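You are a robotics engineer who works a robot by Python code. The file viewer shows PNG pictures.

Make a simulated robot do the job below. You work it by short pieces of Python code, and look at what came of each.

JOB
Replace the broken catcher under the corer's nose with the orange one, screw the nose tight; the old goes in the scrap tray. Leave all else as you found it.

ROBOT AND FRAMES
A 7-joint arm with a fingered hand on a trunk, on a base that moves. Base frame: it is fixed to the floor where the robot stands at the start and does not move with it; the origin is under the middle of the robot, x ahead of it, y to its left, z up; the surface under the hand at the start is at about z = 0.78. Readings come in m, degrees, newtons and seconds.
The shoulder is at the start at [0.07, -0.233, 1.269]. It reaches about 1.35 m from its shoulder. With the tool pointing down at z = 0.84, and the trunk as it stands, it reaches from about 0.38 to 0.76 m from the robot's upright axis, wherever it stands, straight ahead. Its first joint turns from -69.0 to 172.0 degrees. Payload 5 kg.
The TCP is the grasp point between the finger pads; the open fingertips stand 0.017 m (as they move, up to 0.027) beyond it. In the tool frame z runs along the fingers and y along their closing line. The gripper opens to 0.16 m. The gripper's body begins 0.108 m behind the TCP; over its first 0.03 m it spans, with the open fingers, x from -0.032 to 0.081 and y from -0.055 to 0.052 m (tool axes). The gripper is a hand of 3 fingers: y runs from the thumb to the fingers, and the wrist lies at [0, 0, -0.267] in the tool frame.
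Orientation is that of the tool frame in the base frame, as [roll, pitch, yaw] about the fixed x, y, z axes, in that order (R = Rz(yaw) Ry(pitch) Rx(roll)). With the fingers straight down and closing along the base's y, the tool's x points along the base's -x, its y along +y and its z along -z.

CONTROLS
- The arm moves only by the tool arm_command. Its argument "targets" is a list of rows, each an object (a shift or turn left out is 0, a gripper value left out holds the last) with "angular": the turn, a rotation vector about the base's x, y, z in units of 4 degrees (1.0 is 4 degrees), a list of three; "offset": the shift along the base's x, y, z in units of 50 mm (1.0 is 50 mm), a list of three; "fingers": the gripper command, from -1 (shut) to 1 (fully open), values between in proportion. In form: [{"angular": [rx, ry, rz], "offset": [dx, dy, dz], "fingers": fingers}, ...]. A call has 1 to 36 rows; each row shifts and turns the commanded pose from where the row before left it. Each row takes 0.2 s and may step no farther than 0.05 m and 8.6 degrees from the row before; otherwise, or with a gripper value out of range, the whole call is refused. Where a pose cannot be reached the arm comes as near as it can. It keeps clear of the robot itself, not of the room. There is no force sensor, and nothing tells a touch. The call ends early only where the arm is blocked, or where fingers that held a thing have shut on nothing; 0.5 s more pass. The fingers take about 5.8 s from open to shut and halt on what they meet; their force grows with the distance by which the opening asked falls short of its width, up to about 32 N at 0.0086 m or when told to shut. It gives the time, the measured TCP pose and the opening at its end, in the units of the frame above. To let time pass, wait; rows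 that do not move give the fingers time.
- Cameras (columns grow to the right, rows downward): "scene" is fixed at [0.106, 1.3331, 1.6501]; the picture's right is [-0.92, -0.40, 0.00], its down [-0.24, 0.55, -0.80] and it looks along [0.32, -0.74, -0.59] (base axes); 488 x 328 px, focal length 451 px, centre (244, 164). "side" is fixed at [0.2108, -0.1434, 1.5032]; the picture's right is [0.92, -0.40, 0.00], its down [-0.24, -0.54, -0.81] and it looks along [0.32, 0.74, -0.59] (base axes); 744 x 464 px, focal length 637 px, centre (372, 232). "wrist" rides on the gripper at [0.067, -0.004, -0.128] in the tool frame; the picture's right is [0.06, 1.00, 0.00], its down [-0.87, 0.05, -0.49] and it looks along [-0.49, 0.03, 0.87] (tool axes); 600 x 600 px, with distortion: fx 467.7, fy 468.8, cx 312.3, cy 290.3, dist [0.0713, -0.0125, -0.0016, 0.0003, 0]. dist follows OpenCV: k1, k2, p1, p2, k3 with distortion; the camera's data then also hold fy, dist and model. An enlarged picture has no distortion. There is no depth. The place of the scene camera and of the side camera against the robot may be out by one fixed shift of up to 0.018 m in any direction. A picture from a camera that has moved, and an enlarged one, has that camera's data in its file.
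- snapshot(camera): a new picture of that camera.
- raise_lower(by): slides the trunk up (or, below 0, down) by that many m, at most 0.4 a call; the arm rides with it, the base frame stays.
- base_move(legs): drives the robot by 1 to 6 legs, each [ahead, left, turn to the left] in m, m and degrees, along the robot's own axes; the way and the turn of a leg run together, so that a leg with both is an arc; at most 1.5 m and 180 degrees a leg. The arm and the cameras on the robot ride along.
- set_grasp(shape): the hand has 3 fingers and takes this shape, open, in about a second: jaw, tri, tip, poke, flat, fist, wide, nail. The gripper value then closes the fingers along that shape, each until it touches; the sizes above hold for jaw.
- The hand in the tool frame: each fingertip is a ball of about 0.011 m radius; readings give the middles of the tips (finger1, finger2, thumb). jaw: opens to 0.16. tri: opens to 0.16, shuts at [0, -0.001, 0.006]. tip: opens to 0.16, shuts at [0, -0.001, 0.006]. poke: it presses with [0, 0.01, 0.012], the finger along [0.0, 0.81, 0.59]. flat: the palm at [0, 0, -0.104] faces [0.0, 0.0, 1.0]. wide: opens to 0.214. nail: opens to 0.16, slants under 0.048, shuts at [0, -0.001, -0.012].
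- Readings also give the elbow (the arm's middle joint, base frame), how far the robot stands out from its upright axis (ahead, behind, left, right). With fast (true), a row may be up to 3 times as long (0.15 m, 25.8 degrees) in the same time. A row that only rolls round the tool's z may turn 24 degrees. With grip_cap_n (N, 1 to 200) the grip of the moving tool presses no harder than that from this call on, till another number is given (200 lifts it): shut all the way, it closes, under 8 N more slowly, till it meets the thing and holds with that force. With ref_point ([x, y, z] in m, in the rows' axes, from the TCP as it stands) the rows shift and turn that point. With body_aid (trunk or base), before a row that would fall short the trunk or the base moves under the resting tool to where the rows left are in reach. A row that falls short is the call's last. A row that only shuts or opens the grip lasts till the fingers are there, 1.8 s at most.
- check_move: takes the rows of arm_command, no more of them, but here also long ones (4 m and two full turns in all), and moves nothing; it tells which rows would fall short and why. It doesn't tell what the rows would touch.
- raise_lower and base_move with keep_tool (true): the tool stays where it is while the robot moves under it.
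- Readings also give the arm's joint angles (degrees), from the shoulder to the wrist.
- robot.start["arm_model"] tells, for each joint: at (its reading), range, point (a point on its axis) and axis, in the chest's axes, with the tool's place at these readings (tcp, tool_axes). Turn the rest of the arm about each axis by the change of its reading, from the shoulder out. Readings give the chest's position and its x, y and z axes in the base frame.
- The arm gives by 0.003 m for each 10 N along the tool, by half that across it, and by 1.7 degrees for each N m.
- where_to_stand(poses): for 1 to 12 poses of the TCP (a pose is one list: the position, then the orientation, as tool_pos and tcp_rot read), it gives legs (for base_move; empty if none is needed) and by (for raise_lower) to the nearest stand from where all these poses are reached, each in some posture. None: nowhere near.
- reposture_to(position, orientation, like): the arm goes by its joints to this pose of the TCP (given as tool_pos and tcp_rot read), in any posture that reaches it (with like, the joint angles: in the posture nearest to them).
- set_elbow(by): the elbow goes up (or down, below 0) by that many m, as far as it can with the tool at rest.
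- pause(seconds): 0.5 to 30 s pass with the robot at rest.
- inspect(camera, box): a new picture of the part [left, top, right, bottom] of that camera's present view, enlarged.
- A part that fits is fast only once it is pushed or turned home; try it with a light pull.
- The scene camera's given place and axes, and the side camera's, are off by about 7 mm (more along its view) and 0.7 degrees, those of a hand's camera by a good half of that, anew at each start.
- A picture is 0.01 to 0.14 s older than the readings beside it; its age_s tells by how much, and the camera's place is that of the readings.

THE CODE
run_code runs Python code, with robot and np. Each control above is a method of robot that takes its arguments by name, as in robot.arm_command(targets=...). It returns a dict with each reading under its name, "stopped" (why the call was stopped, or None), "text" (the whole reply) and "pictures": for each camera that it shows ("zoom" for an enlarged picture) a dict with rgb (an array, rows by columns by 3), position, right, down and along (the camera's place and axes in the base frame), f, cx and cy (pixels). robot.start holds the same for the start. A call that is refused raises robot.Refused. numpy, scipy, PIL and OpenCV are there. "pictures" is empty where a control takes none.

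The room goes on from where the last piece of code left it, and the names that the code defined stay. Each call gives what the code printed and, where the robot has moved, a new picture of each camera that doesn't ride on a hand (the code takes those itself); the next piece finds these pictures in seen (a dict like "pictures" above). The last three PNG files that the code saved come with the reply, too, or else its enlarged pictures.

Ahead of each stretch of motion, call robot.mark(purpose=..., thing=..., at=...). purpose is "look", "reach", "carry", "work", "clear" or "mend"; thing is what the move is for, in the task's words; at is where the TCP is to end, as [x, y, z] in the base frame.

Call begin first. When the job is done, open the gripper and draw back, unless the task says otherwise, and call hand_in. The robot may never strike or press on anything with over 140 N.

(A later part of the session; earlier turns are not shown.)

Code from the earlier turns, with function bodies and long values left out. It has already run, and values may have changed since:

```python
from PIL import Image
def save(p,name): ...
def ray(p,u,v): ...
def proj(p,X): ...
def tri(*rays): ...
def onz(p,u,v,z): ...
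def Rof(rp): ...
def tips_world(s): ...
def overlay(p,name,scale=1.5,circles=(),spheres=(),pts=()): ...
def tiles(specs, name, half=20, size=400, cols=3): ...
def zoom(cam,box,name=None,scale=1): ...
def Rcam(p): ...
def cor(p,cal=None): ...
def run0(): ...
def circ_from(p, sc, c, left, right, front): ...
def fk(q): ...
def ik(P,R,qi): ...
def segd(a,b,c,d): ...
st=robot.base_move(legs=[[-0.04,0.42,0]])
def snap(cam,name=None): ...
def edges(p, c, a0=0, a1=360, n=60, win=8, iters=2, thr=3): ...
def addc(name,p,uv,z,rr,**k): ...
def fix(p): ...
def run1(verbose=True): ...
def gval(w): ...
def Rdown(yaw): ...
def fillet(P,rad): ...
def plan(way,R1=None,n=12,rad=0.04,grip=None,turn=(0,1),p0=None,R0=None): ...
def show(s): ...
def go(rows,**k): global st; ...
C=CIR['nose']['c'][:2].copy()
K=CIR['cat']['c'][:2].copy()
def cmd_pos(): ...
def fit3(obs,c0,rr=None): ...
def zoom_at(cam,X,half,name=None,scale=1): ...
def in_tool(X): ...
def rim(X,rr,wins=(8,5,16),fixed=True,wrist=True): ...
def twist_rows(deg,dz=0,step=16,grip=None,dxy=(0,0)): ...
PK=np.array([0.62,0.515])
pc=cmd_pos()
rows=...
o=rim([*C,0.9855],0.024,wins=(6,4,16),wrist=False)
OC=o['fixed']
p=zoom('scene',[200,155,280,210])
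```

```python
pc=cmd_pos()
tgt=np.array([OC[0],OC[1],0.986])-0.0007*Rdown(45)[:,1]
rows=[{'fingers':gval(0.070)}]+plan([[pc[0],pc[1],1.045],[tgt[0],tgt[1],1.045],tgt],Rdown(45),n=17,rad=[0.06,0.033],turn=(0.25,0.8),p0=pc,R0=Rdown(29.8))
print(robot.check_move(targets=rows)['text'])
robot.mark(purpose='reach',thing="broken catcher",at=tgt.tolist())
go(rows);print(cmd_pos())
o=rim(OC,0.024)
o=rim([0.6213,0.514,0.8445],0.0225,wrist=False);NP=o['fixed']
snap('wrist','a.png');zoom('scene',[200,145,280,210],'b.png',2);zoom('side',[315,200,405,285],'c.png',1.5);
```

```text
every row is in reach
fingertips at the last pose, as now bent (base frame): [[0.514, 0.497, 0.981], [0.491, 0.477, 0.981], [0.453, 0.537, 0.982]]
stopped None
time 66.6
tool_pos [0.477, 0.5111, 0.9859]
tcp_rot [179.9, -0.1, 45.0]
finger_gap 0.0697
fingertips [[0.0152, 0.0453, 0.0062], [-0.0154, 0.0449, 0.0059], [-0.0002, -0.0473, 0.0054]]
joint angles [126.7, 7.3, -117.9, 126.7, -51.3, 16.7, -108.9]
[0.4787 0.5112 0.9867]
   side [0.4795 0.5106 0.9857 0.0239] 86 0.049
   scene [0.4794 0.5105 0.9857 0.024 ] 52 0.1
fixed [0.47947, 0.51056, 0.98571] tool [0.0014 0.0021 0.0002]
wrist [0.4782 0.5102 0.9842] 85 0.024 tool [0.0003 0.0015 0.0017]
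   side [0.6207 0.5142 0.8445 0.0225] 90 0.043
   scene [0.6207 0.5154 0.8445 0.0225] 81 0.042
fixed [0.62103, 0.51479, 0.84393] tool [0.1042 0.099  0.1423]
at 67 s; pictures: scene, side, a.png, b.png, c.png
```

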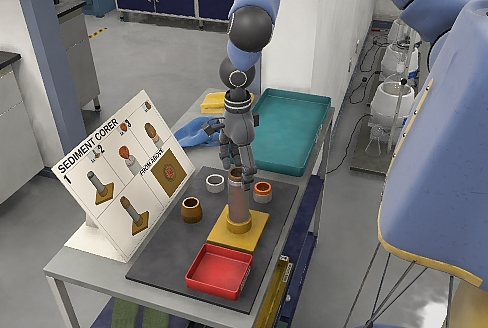

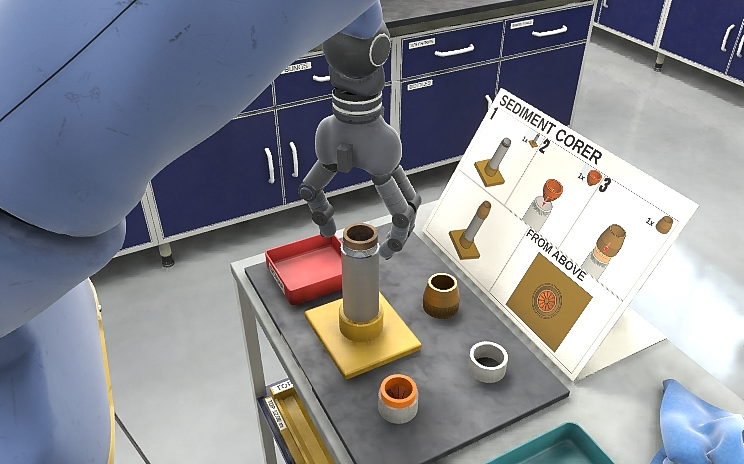

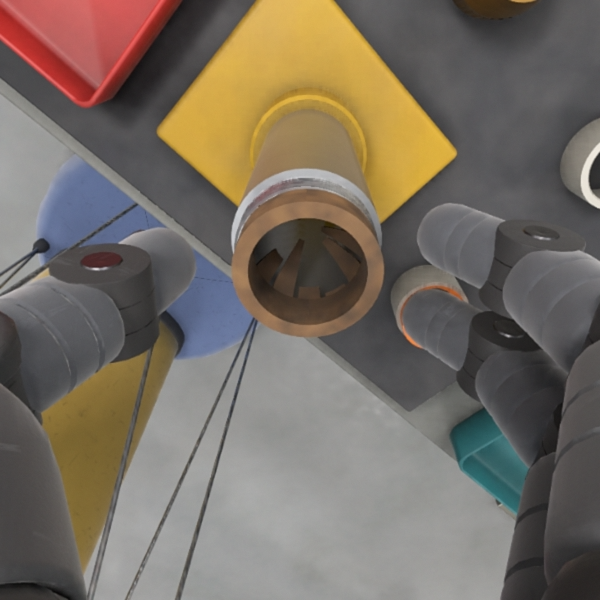

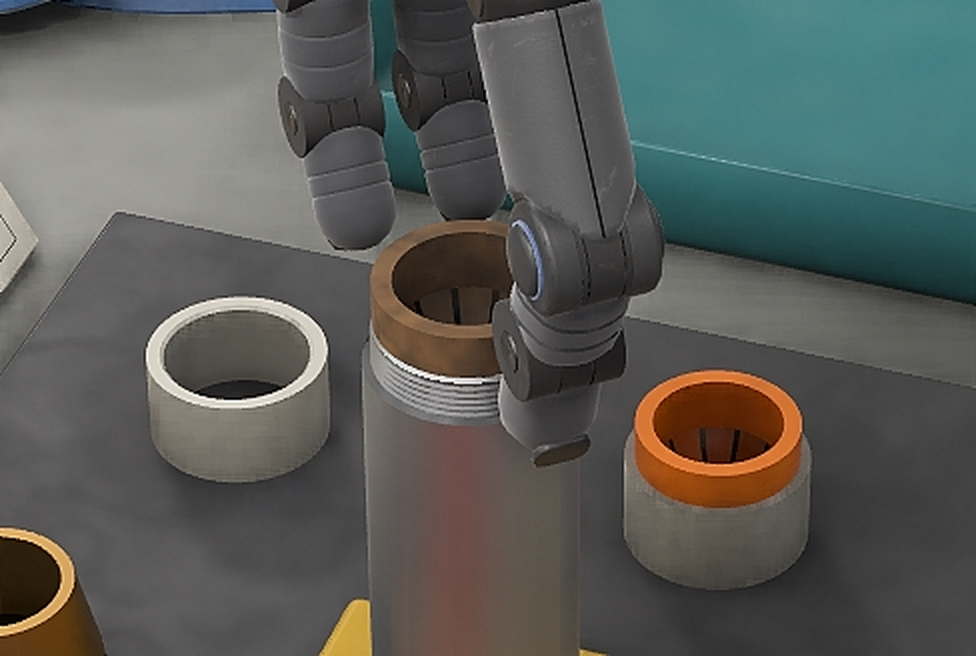

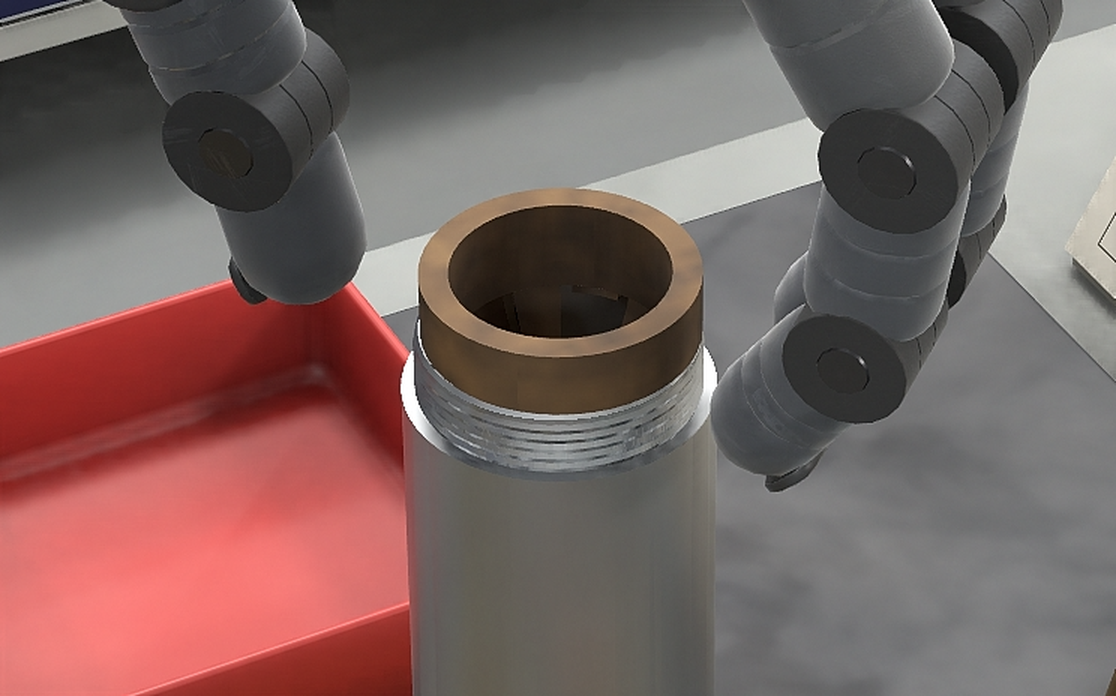

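```python
robot.mark(purpose='reach',thing="broken catcher",at=[0.479,0.511,0.986])
go([{'offset':[0.0006/0.05,-0.0003/0.05,-0.0005/0.05],'fingers':gval(0.055)},{'fingers':-1}],grip_cap_n=12)
o=rim(OC,0.024)
if 0.038<st['finger_gap']<0.048:
    p=np.array(st['tool_pos'])
    robot.mark(purpose='carry',thing="broken catcher",at=[0.457,0.675,0.835])
    go(plan([p+[0,0,0.055]],None,n=6))
    o=rim(OC+[0,0,0.055],0.024,wins=(12,6,18))
snap('wrist','a.png');zoom('scene',[200,135,280,200],'b.png',2);zoom('side',[315,170,405,265],'c.png',1.5);
```

```text
stopped None
time 69.3
tool_pos [0.4774, 0.5092, 0.9856]
tcp_rot [179.8, -0.1, 45.0]
finger_gap 0.0406
fingertips [[0.0147, 0.0282, 0.0058], [-0.0146, 0.0274, 0.0058], [0.0002, -0.0345, 0.0047]]
joint angles [126.7, 7.4, -117.9, 126.7, -51.3, 16.6, -109.0]
   side [0.4796 0.511  0.9857 0.0238] 76 0.133
   scene [0.4795 0.5104 0.9857 0.0239] 54 0.162
fixed [0.47943, 0.51069, 0.98594] tool [ 0.0025  0.0004 -0.0003]
wrist [0.4782 0.5089 0.9844] 77 0.054 tool [0.0004 0.0008 0.0012]
stopped None
time 71.0
tool_pos [0.4803, 0.5118, 1.042]
tcp_rot [179.8, -0.1, 45.0]
finger_gap 0.0403
fingertips [[0.0147, 0.0282, 0.0058], [-0.0146, 0.0274, 0.0058], [0.0002, -0.0345, 0.0047]]
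joint angles [130.9, 9.2, -115.2, 126.2, -52.4, 22.5, -109.4]
   side [0.4817 0.5133 1.0407 0.0238] 73 0.158
   scene [0.4816 0.51   1.0407 0.024 ] 48 0.145
fixed [0.48097, 0.51156, 1.04188] tool [0.0003 0.0006 0.0001]
wrist [0.4814 0.5106 1.0416] 77 0.07 tool [-0.0001  0.0016  0.0004]
at 71 s; pictures: scene, side, a.png, b.png, c.png
```

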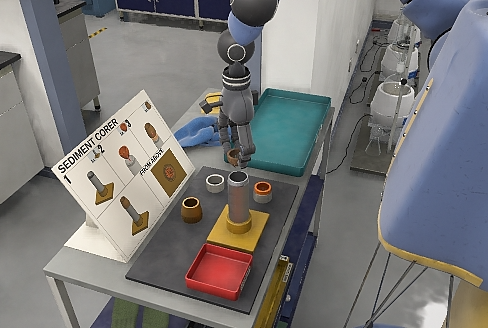

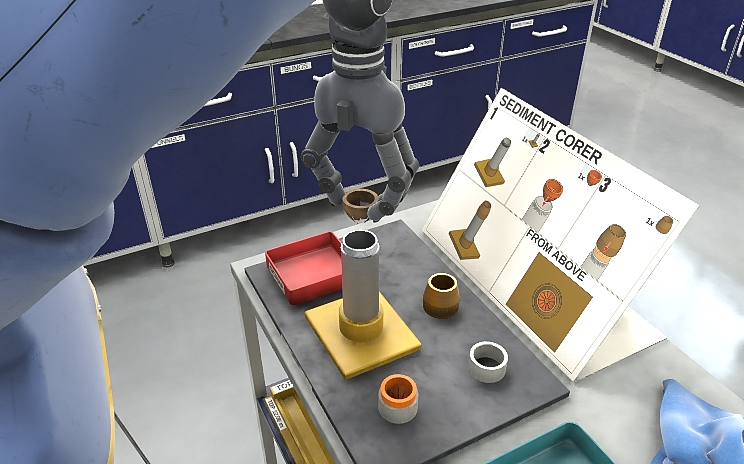

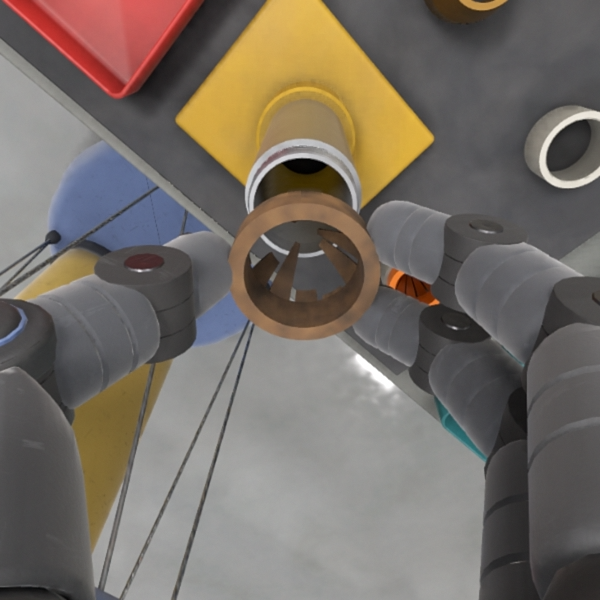

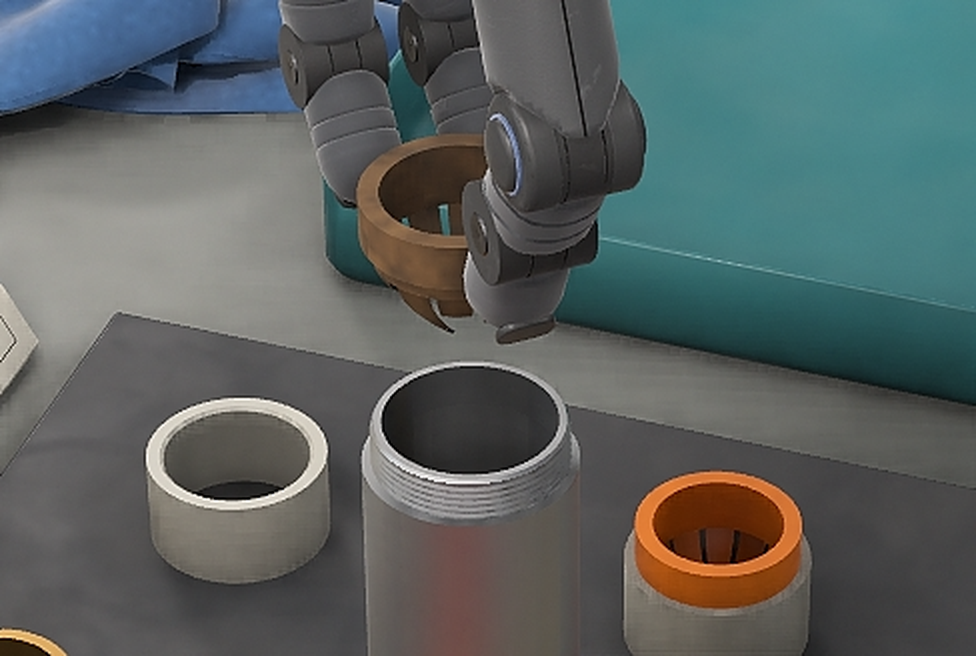

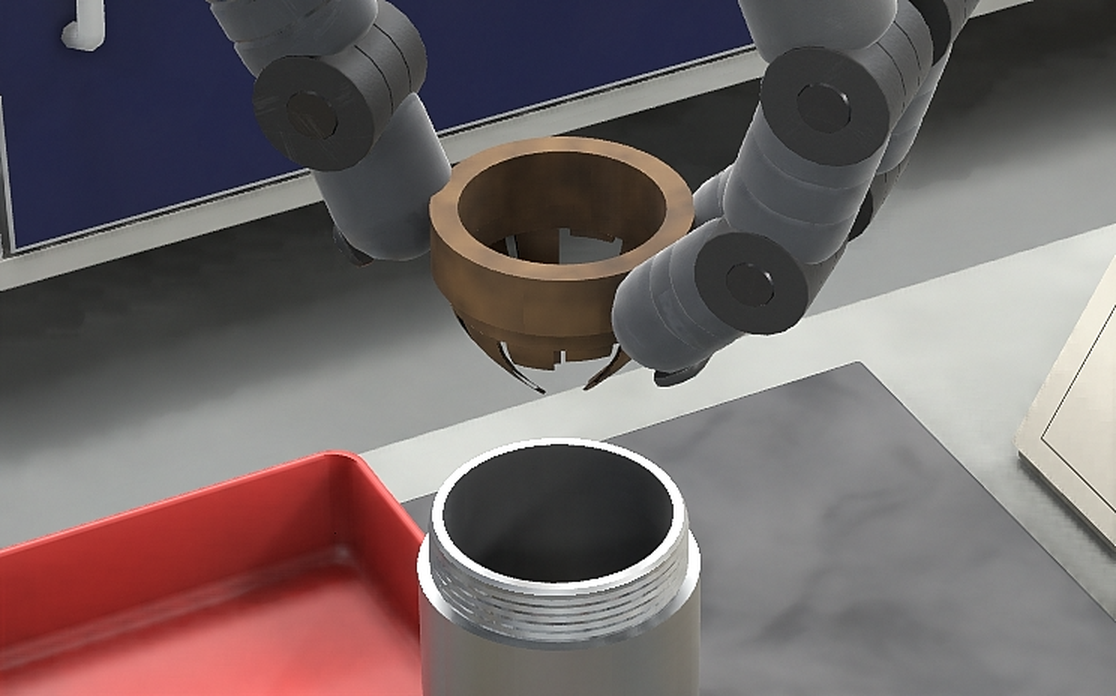

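```python
o=rim([*C,0.9737],0.0218,wins=(3,2,10),wrist=False);BR=o['fixed']
zz=zoom('wrist',[235,125,375,265]);Image.fromarray((255*(np.asarray(zz['rgb'])/255.)**0.6).astype(np.uint8)).save('a.png')
TR=np.array([0.4565,0.675]);pc=cmd_pos();print(pc)
rows=plan([[TR[0],TR[1],1.046],[TR[0],TR[1],0.841]],None,n=14,rad=0.075,p0=pc)+[{'offset':[0,0,-0.004/0.05]},{'offset':[0,0,-0.003/0.05]}]
t=robot.check_move(targets=rows)['text'];print(t)
if t.startswith('every'):
    robot.mark(purpose='carry',thing="broken catcher",at=[0.4565,0.675,0.834])
    go(rows);print(cmd_pos())
    snap('wrist','b.png');zoom('scene',[175,225,265,305],'c.png',2)
```

```text
side [0.4791 0.511  0.9737 0.0218] 90 0.047
   scene [0.4791 0.5109 0.9737 0.0218] 79 0.031
fixed [0.4791, 0.51097, 0.97374] tool [-0.0016 -0.0005  0.0683]
[0.4791 0.5108 1.0411]
every row is in reach
fingertips at the last pose, as now bent (base frame): [[0.487, 0.666, 0.828], [0.465, 0.645, 0.828], [0.433, 0.699, 0.83]]
stopped None
time 74.5
tool_pos [0.4564, 0.675, 0.8334]
tcp_rot [179.9, -0.1, 45.0]
finger_gap 0.0403
fingertips [[0.0147, 0.0282, 0.0058], [-0.0146, 0.0274, 0.0058], [0.0002, -0.0345, 0.0047]]
joint angles [111.5, -12.2, -119.0, 110.8, -51.8, 8.4, -104.5]
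[0.4566 0.675  0.8337]
at 74 s; pictures: scene, side, a.png, b.png, c.png
```

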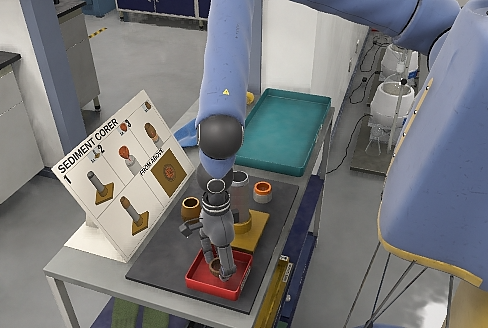

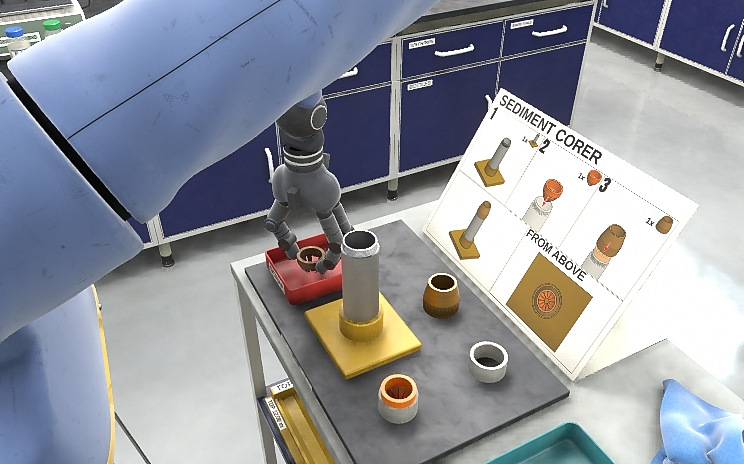

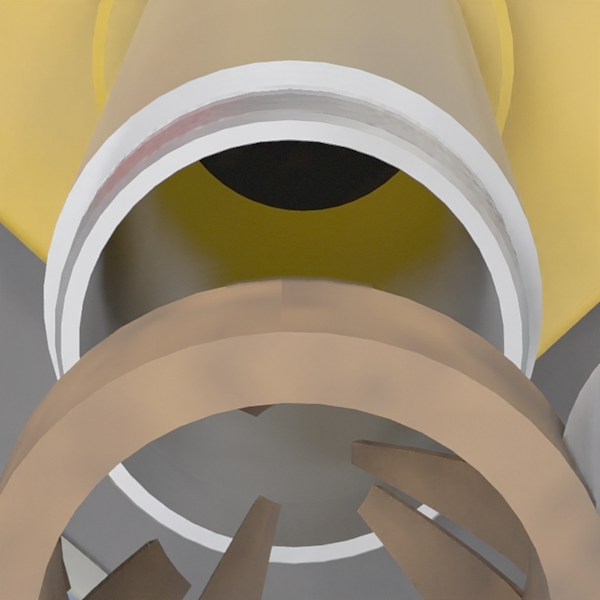

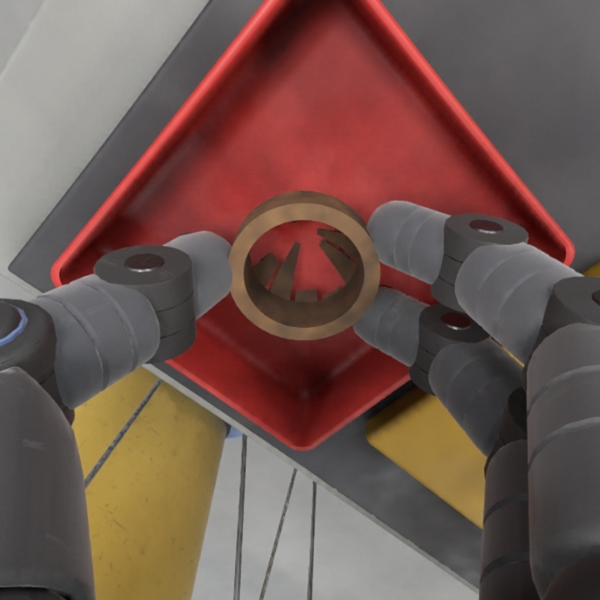

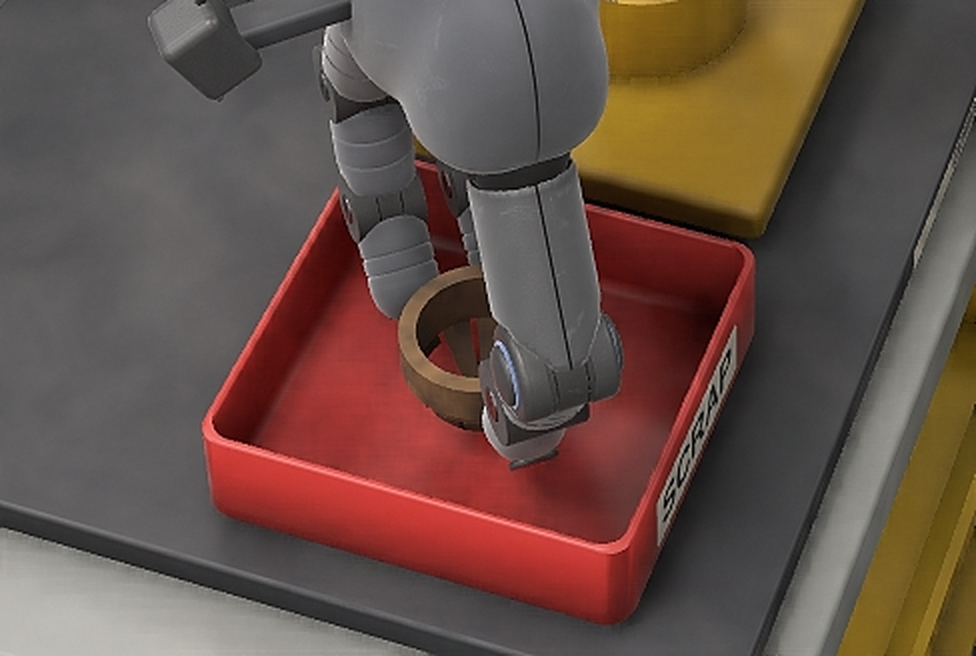

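```python
o=rim([*K,0.8321],0.024,wins=(4,3,10),wrist=False);NC=o['fixed']
pc=cmd_pos()
tgt=np.array([NC[0],NC[1],NC[2]+0.0016])-0.0007*Rdown(45)[:,1]
rows=[{'fingers':gval(0.060)}]+plan([[pc[0],pc[1],1.04],[tgt[0],tgt[1],1.04],tgt+[0,0,0.006]],None,n=24,rad=[0.075,0.075],p0=pc)+[{'offset':[0,0,-0.004/0.05]},{'offset':[0,0,-0.002/0.05]}]
rows[5]['fingers']=gval(0.068)
t=robot.check_move(targets=rows)['text'];print(t,max(np.linalg.norm(r_.get('offset',[0])) for r_ in rows))
if t.startswith('every'):
    robot.mark(purpose='reach',thing="orange catcher",at=tgt.tolist())
    go(rows);print(cmd_pos())
    o=rim(NC,0.024)
    snap('wrist','a.png');zoom_at('side',NC,45,'b.png',1.5);zoom('scene',[175,165,295,305],'c.png',2)
```

```text
side [0.4696 0.3602 0.8321 0.024 ] 86 0.038
   scene [0.4695 0.3603 0.8321 0.024 ] 66 0.021
fixed [0.46958, 0.36025, 0.83209] tool [-0.2132  0.2319  0.0013]
every row is in reach
fingertips at the last pose, as now bent (base frame): [[0.5, 0.351, 0.828], [0.478, 0.331, 0.828], [0.445, 0.385, 0.83]] 0.8045976251686213
stopped None
time 81.0
tool_pos [0.4692, 0.3597, 0.8343]
tcp_rot [179.9, -0.1, 45.0]
finger_gap 0.0676
fingertips [[0.0143, 0.0438, 0.0061], [-0.0152, 0.044, 0.0066], [0.0011, -0.0449, 0.0038]]
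joint angles [111.7, 20.2, -127.8, 133.2, -54.7, -4.2, -120.1]
[0.4693 0.3606 0.8339]
   side [0.4696 0.3602 0.8321 0.024 ] 88 0.044
   scene [0.4697 0.3603 0.8321 0.024 ] 61 0.129
fixed [0.46961, 0.36025, 0.83207] tool [ 0.0007 -0.0001  0.0022]
wrist [0.4683 0.3587 0.8299] 87 0.024 tool [-0.0013  0.0001  0.0044]
at 81 s; pictures: scene, side, a.png, b.png, c.png
```

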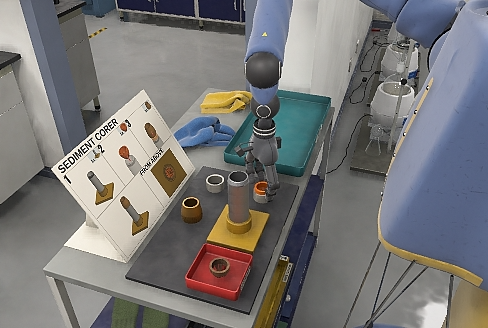

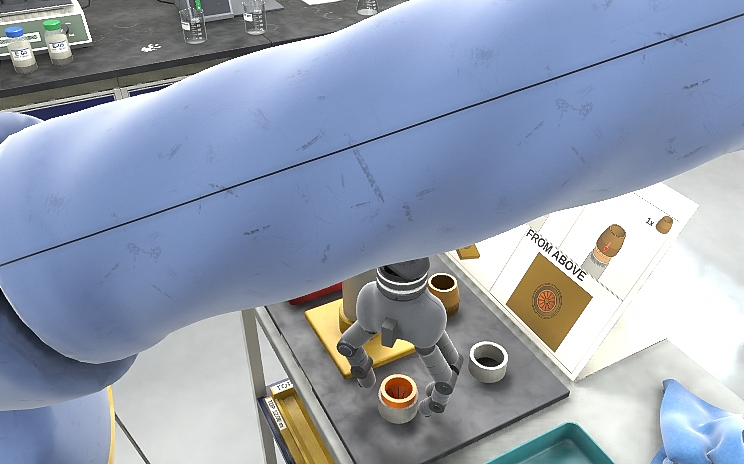

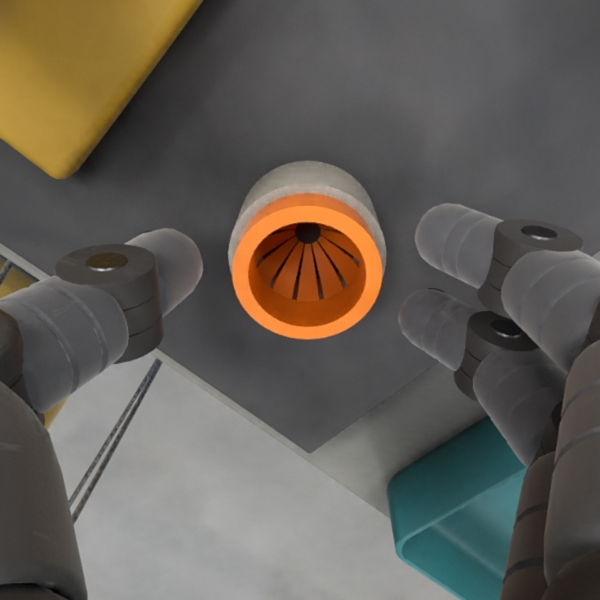

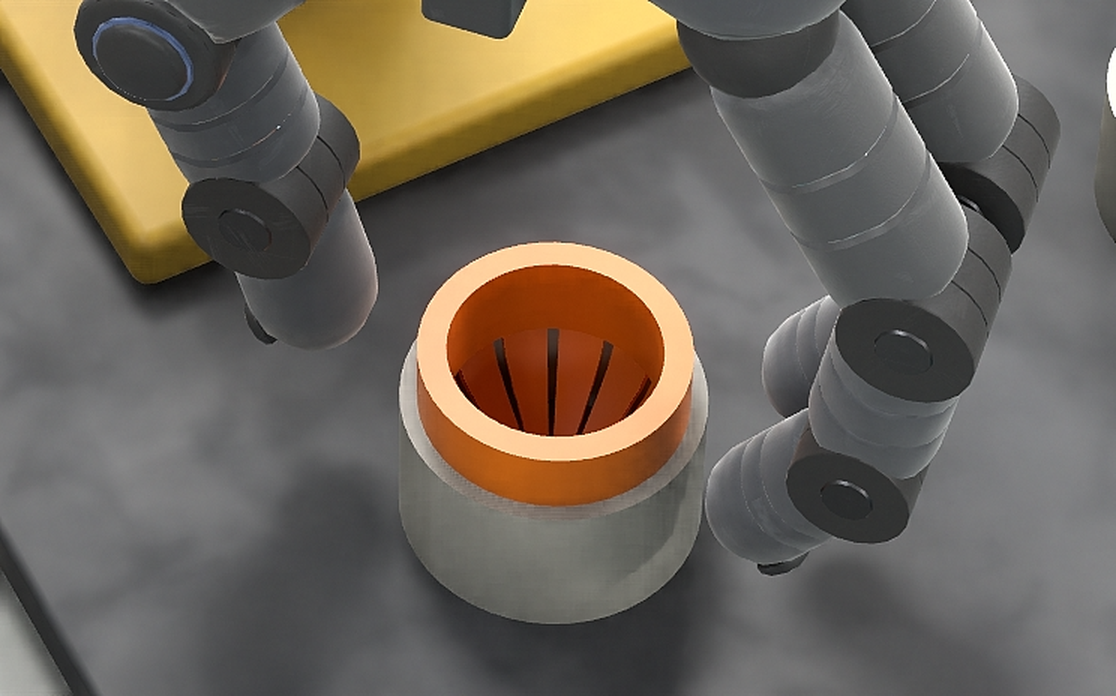

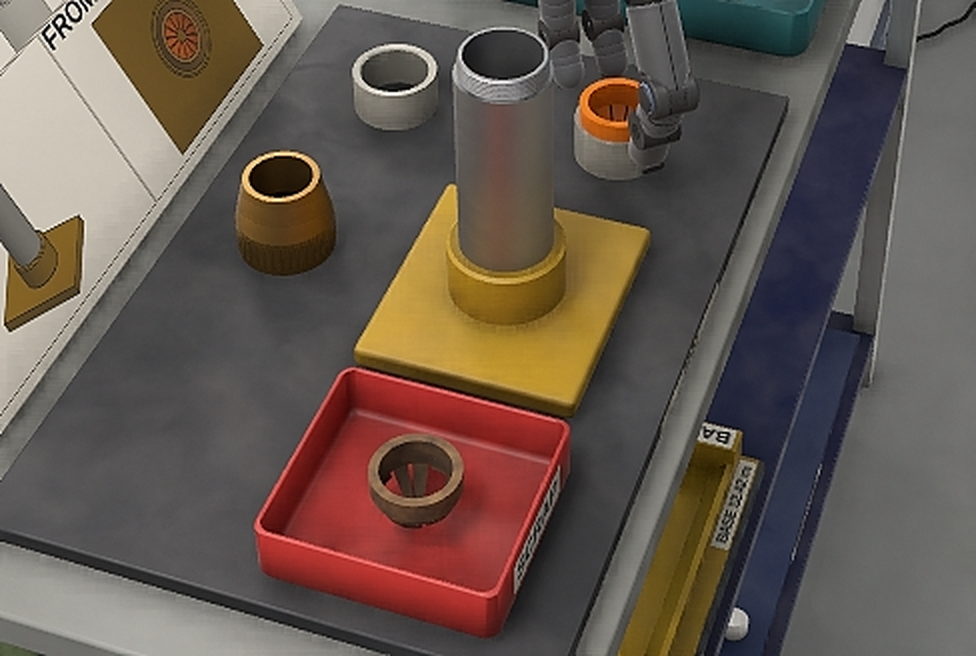

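```python
robot.mark(purpose='reach',thing="orange catcher",at=[0.469,0.3606,0.833])
go([{'offset':[-0.0005/0.05,0.0002/0.05,-0.0012/0.05],'fingers':gval(0.055)},{'fingers':-1}],grip_cap_n=12)
o=rim(NC,0.024)
if 0.038<st['finger_gap']<0.0435:
    p=np.array(st['tool_pos'])
    robot.mark(purpose='carry',thing="orange catcher",at=[0.479,0.511,0.987])
    go(plan([p+[0,0,0.05]],None,n=5))
    o=rim(NC+[0,0,0.05],0.024,wins=(12,6,18))
snap('wrist','a.png');zoom_at('scene',NC+[0,0,0.02],32,'b.png',2);zoom_at('side',NC+[0,0,0.02],50,'c.png',1.5);
```

```text
stopped None
time 82.9
tool_pos [0.4683, 0.3603, 0.8328]
tcp_rot [179.8, -0.1, 45.0]
finger_gap 0.0416
fingertips [[0.0157, 0.0296, 0.0056], [-0.0156, 0.0287, 0.006], [-0.0003, -0.0315, 0.0039]]
joint angles [111.6, 20.1, -127.8, 133.2, -54.7, -4.3, -120.0]
   side [0.4697 0.3606 0.8321 0.0239] 78 0.073
   scene [0.4701 0.3601 0.8321 0.0236] 57 0.176
fixed [0.46953, 0.36028, 0.83248] tool [0.0009 0.0009 0.0003]
wrist [0.4701 0.3611 0.8323] 14 0.125 tool [0.0019 0.0007 0.0005]
stopped None
time 84.3
tool_pos [0.469, 0.3616, 0.882]
tcp_rot [179.8, -0.1, 45.0]
finger_gap 0.0415
fingertips [[0.0157, 0.0296, 0.0056], [-0.0156, 0.0287, 0.006], [-0.0003, -0.0315, 0.0039]]
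joint angles [116.3, 21.4, -125.4, 134.9, -55.7, 0.7, -118.9]
   side [0.4704 0.3599 0.8821 0.0239] 80 0.082
   scene [0.4705 0.3614 0.8821 0.0237] 55 0.171
fixed [0.47064, 0.36043, 0.88139] tool [0.0003 0.002  0.0006]
wrist [0.4704 0.3594 0.8806] 77 0.044 tool [-0.0006  0.0025  0.0014]
at 84 s; pictures: scene, side, a.png, b.png, c.png
```

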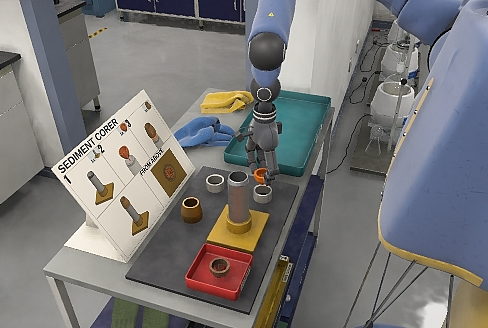

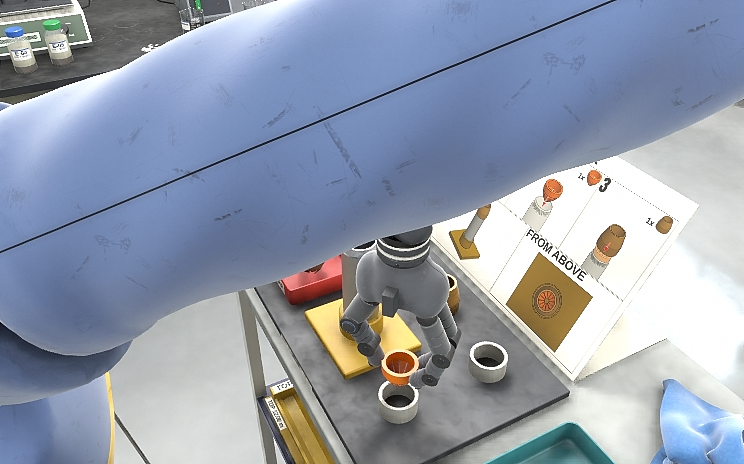

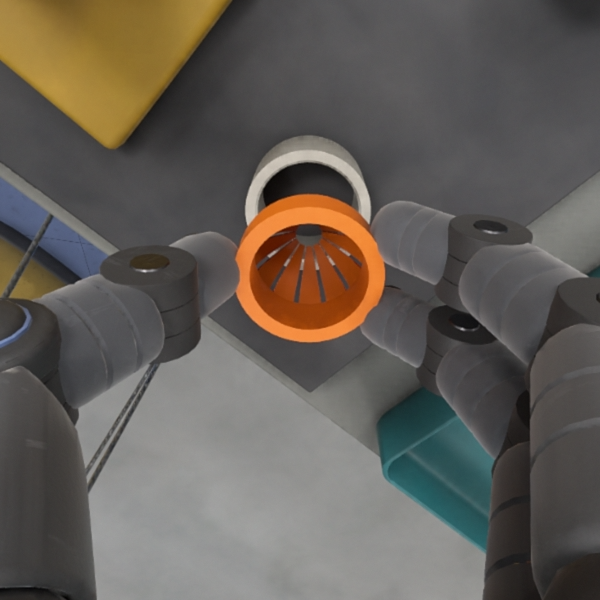

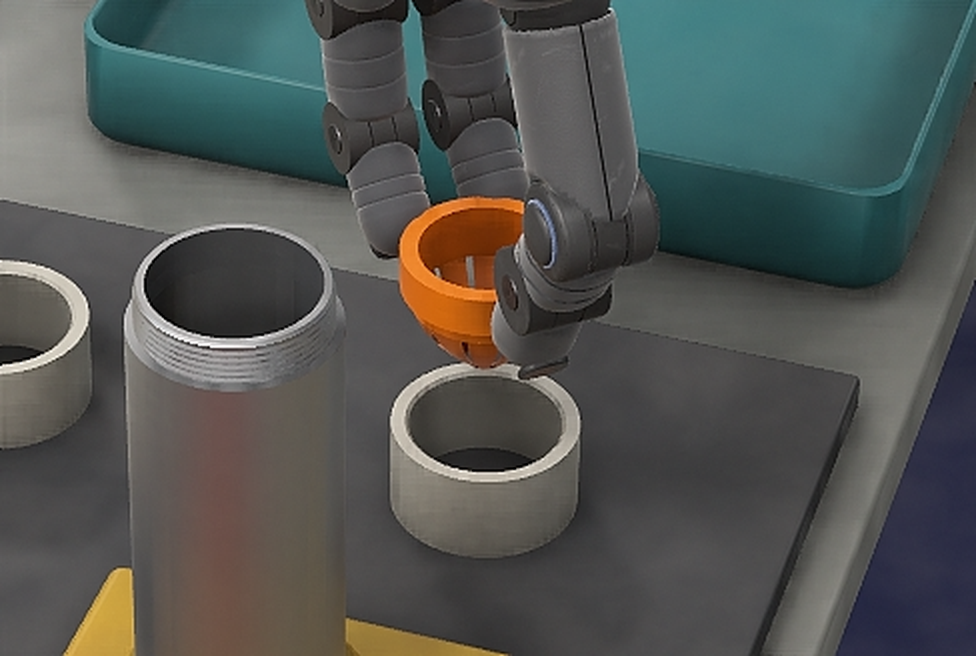

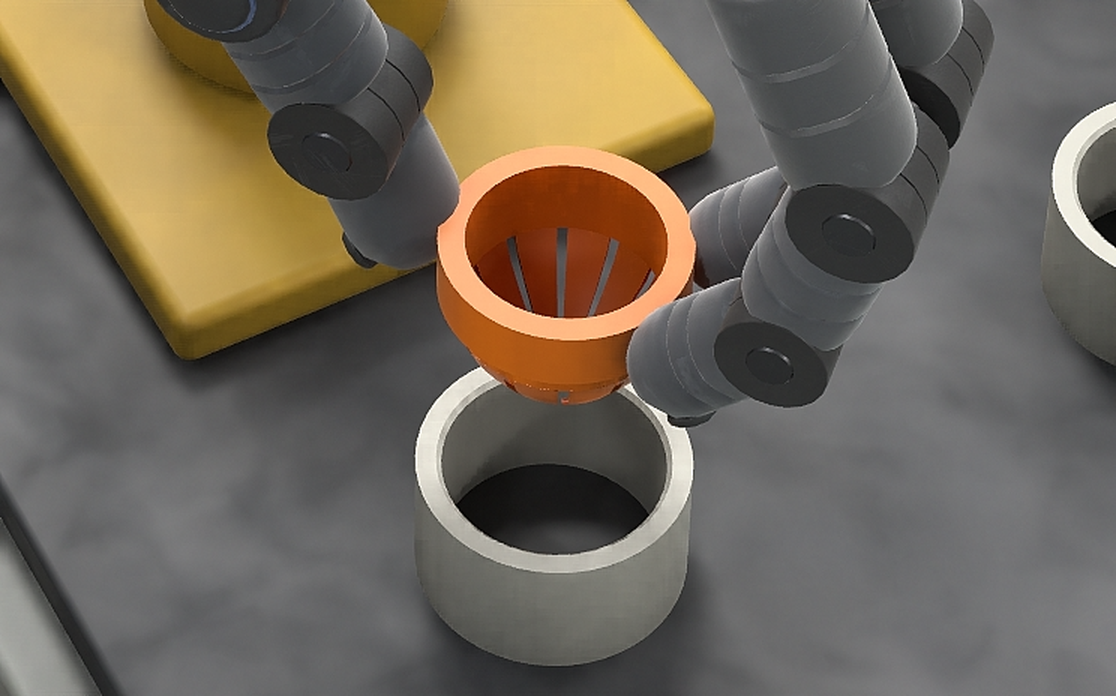

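```python
pc=cmd_pos();off=o['fixed']-pc;print(pc,off)
tgt=np.array([BR[0],BR[1],0.9857+0.017])-off
rows=plan([[pc[0],pc[1],1.05],[tgt[0],tgt[1],1.05],tgt],None,n=16,rad=[0.07,0.032],p0=pc)
t=robot.check_move(targets=rows)['text'];print(t)
robot.mark(purpose='carry',thing="orange catcher",at=[float(tgt[0]),float(tgt[1]),0.987])
go(rows);print(cmd_pos())
o=rim([BR[0],BR[1],1.0027],0.024,wins=(10,5,18))
oi=rim(o['fixed'],0.0189,wins=(5,3,10),wrist=False)
snap('wrist','a.png')
X=oi['fixed']
p=zoom('side',[320,195,400,275]);overlay(cor(p),'b.png',1.5,circles=[(*X,0.024),(*X[:2],X[2]-0.012,0.024)])
p=zoom('scene',[200,150,280,205]);overlay(cor(p),'c.png',2,circles=[(*X,0.024),(*X[:2],X[2]-0.012,0.024)])
```

```text
[0.4689 0.3609 0.8824] [ 0.0017 -0.0004 -0.001 ]
every row is in reach
fingertips at the last pose, as now bent (base frame): [[0.509, 0.501, 0.998], [0.487, 0.48, 0.998], [0.454, 0.534, 1.0]]
stopped None
time 87.9
tool_pos [0.477, 0.512, 1.0046]
tcp_rot [179.8, -0.1, 45.0]
finger_gap 0.0415
fingertips [[0.0157, 0.0296, 0.0056], [-0.0156, 0.0287, 0.006], [-0.0003, -0.0315, 0.0039]]
joint angles [124.7, 9.3, -113.2, 126.5, -56.6, 17.7, -109.6]
[0.4772 0.5113 1.0038]
   side [0.4792 0.5118 1.0027 0.0239] 75 0.112
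   scene [0.4791 0.5095 1.0027 0.024 ] 51 0.156
fixed [0.47863, 0.51058, 1.00362] tool [0.0002 0.0022 0.001 ]
wrist [0.478  0.5094 1.0025] 75 0.043 tool [-0.0012  0.0025  0.0021]
   side [0.4787 0.5106 1.0036 0.0188] 85 0.111
   scene [0.4788 0.5106 1.0036 0.0187] 51 0.094
fixed [0.47863, 0.51054, 1.00361] tool [0.0001 0.0022 0.001 ]
at 88 s; pictures: scene, side, a.png, b.png, c.png
```

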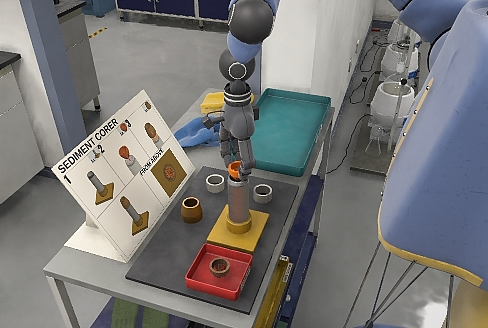

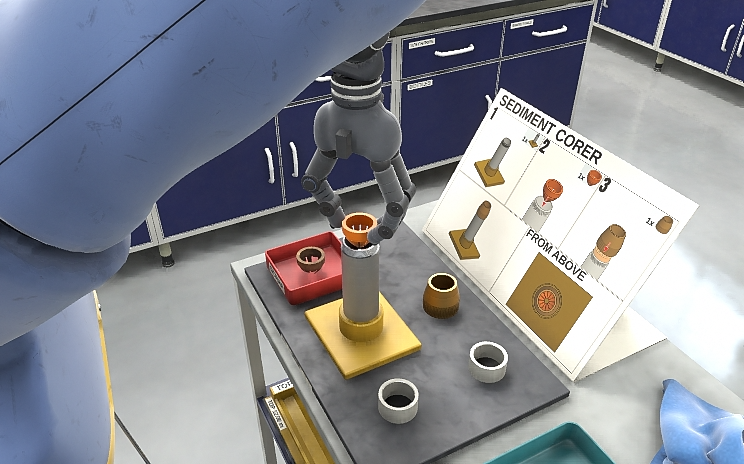

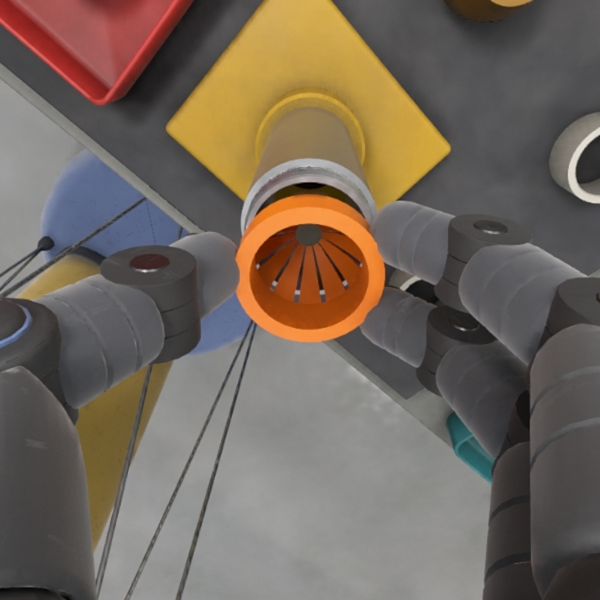

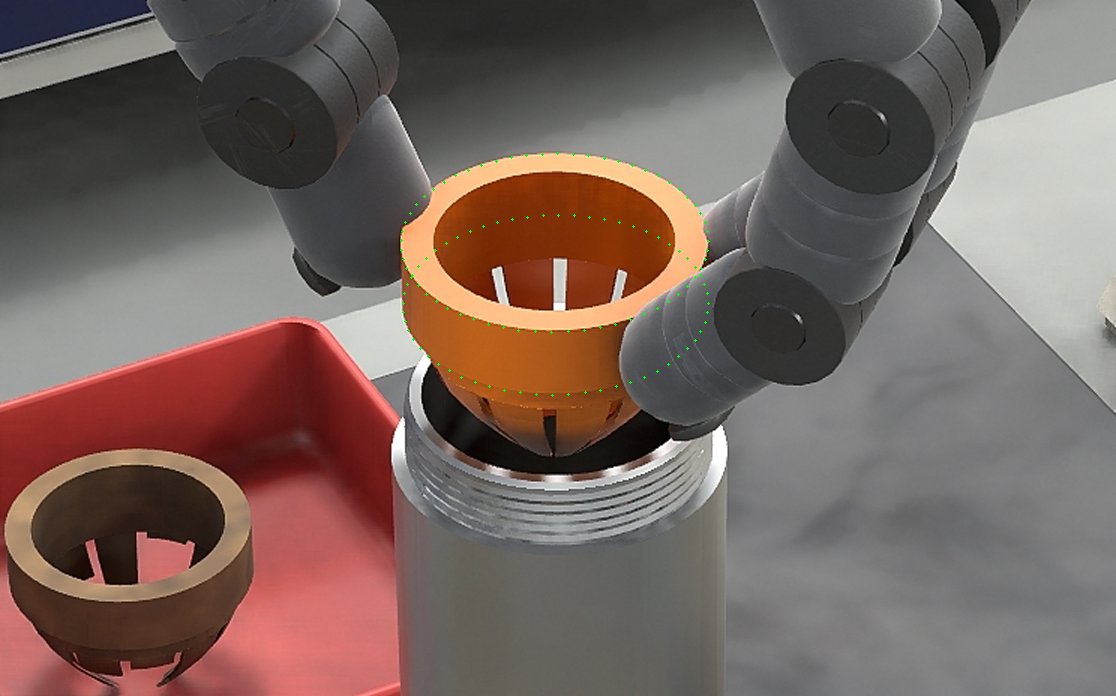

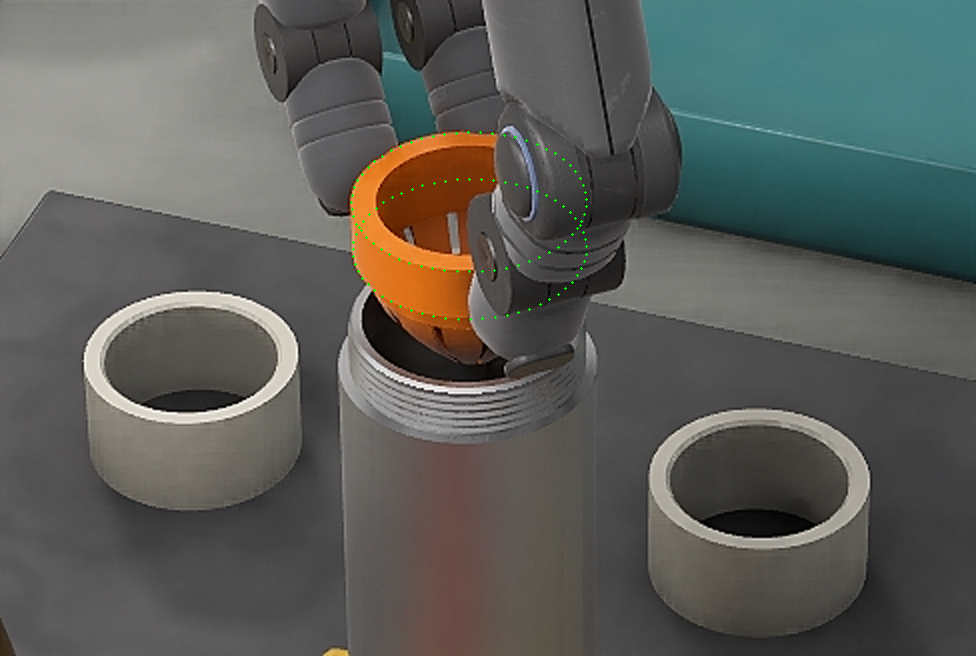

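```python
p=np.array(st['tool_pos']);d=np.array([BR[0]-X[0],BR[1]-X[1],0.9857-X[2]-0.0008])
robot.mark(purpose='carry',thing="orange catcher",at=(p+d).tolist())
go(plan([p+d],None,n=5));print(cmd_pos())
oi=rim([BR[0],BR[1],0.9857],0.0189,wins=(6,3,10),wrist=False)
X=oi['fixed']
p=zoom('side',[320,205,400,285]);overlay(cor(p),'b.png',1.5,circles=[(*BR[:2],0.9857,0.024),(*BR,0.024)])
p=zoom('scene',[200,155,280,210]);overlay(cor(p),'c.png',2,circles=[(*BR[:2],0.9857,0.024),(*BR,0.024)])
```

```text
stopped None
time 89.1
tool_pos [0.4778, 0.5115, 0.9859]
tcp_rot [179.8, -0.1, 45.0]
finger_gap 0.0413
fingertips [[0.0157, 0.0296, 0.0056], [-0.0156, 0.0287, 0.006], [-0.0003, -0.0315, 0.0039]]
joint angles [123.5, 8.5, -114.5, 126.4, -55.9, 15.9, -109.5]
[0.4777 0.5118 0.985 ]
   side [0.4791 0.5105 0.9857 0.0189] 90 0.058
   scene [0.4791 0.5104 0.9857 0.0188] 53 0.078
fixed [0.47908, 0.51046, 0.98575] tool [0.0002 0.0016 0.0002]
at 89 s; pictures: scene, side, b.png, c.png
```

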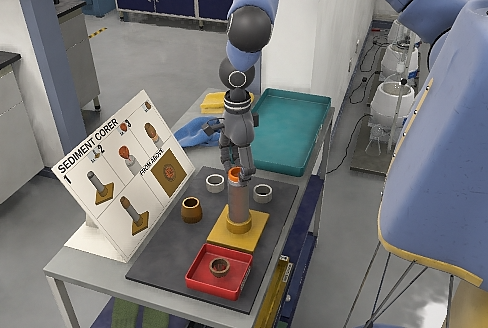

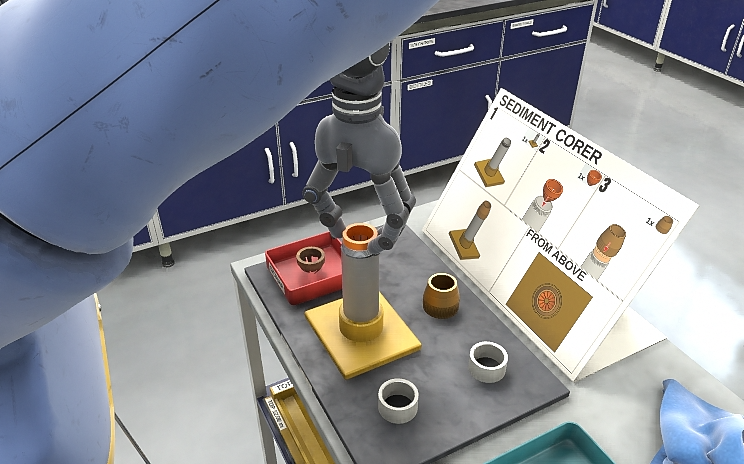

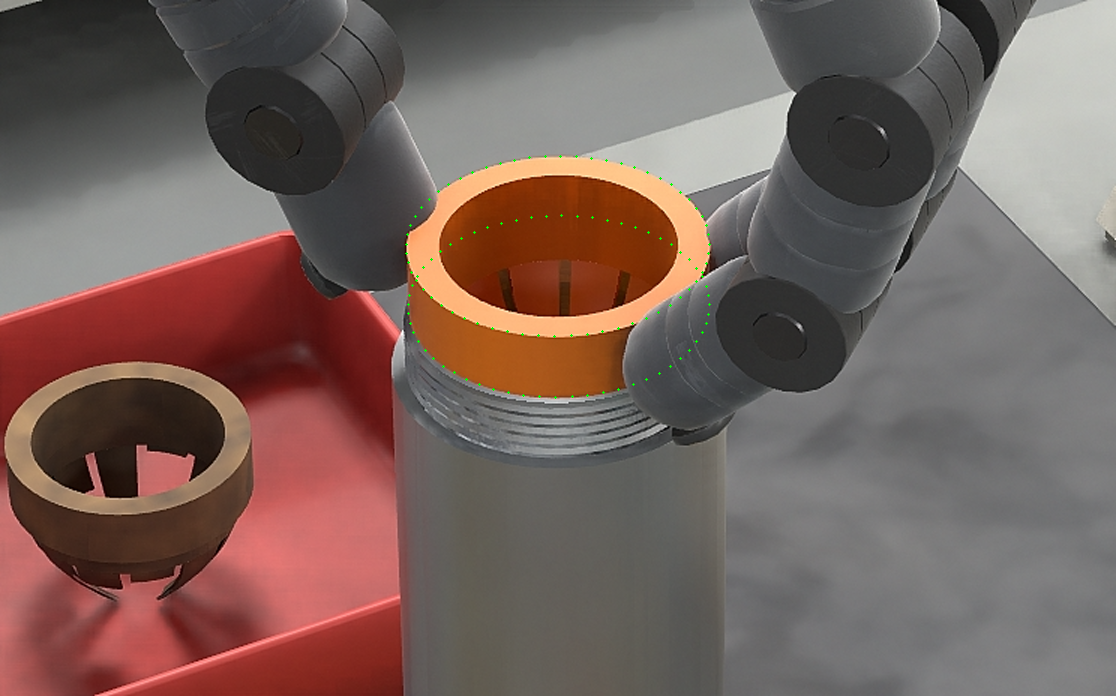

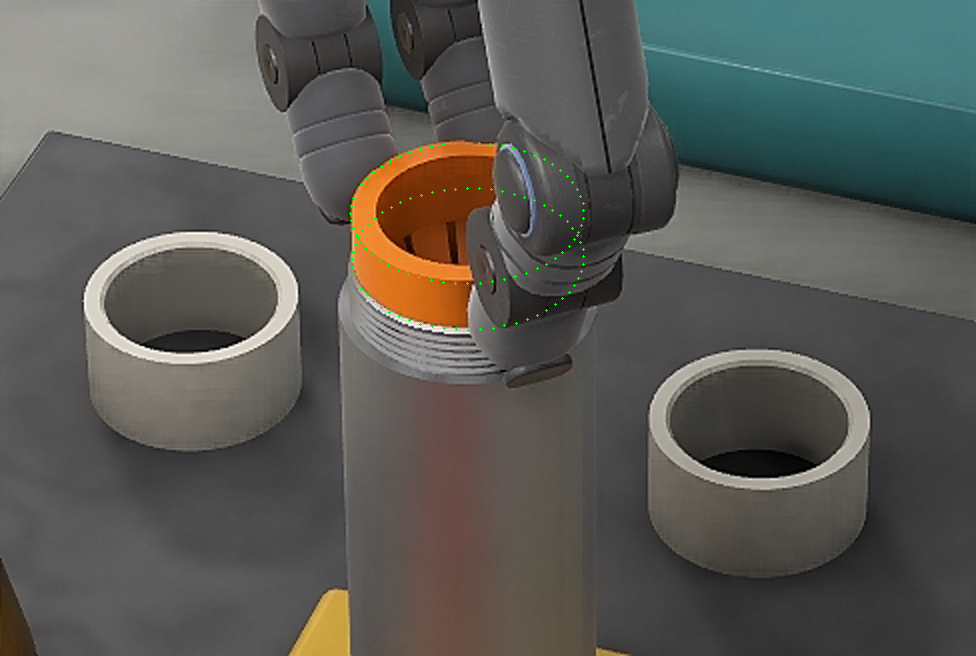

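```python
pc=cmd_pos()
tgt=np.array([NP[0],NP[1],0.8125])-0.0012*Rdown(45)[:,1]
rows=[{'fingers':gval(0.060)}]+plan([[pc[0],pc[1],1.035],[tgt[0],tgt[1],1.035],tgt+[0,0,0.006]],None,n=17,rad=[0.025,0.06],p0=pc,grip=gval(0.074))+[{'offset':[0,0,-0.004/0.05]},{'offset':[0,0,-0.002/0.05]}]
t=robot.check_move(targets=rows)['text'];print(t)
robot.mark(purpose='reach',thing="corer's nose",at=tgt.tolist())
go(rows);print(cmd_pos())
oi=rim([BR[0],BR[1],0.9857],0.024,wins=(6,3,10),wrist=False);NCs=oi['fixed']
o=rim(NP,0.0225)
snap('wrist','a.png');zoom_at('side',NP-[0,0,0.02],45,'b.png',1.5)
p=zoom('scene',[200,155,280,210]);overlay(cor(p),'c.png',2,circles=[(*BR[:2],0.9857,0.024),(*BR,0.024)])
```

```text
every row is in reach
fingertips at the last pose, as now bent (base frame): [[0.652, 0.505, 0.807], [0.63, 0.485, 0.807], [0.597, 0.538, 0.809]]
stopped None
time 94.4
tool_pos [0.6205, 0.5151, 0.8134]
tcp_rot [179.8, -0.1, 45.0]
finger_gap 0.0737
fingertips [[0.0154, 0.0467, 0.006], [-0.0142, 0.0477, 0.006], [-0.0003, -0.0488, 0.0054]]
joint angles [109.3, 4.6, -127.1, 106.3, -51.3, 8.9, -126.4]
[0.6199 0.5154 0.8128]
   side [0.479  0.5105 0.9857 0.024 ] 87 0.043
   scene [0.479  0.5104 0.9857 0.024 ] 73 0.031
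fixed [0.47901, 0.51047, 0.98572] tool [-0.103  -0.0962 -0.1728]
   side [0.621  0.5148 0.8439 0.0225] 90 0.038
   scene [0.6211 0.5148 0.8439 0.0224] 42 0.106
fixed [0.621, 0.51476, 0.84396] tool [ 0.0002  0.0007 -0.0306]
wrist [0.6208 0.513  0.8433] 90 0.02 tool [-0.0012  0.0018 -0.0299]
at 94 s; pictures: scene, side, a.png, b.png, c.png
```

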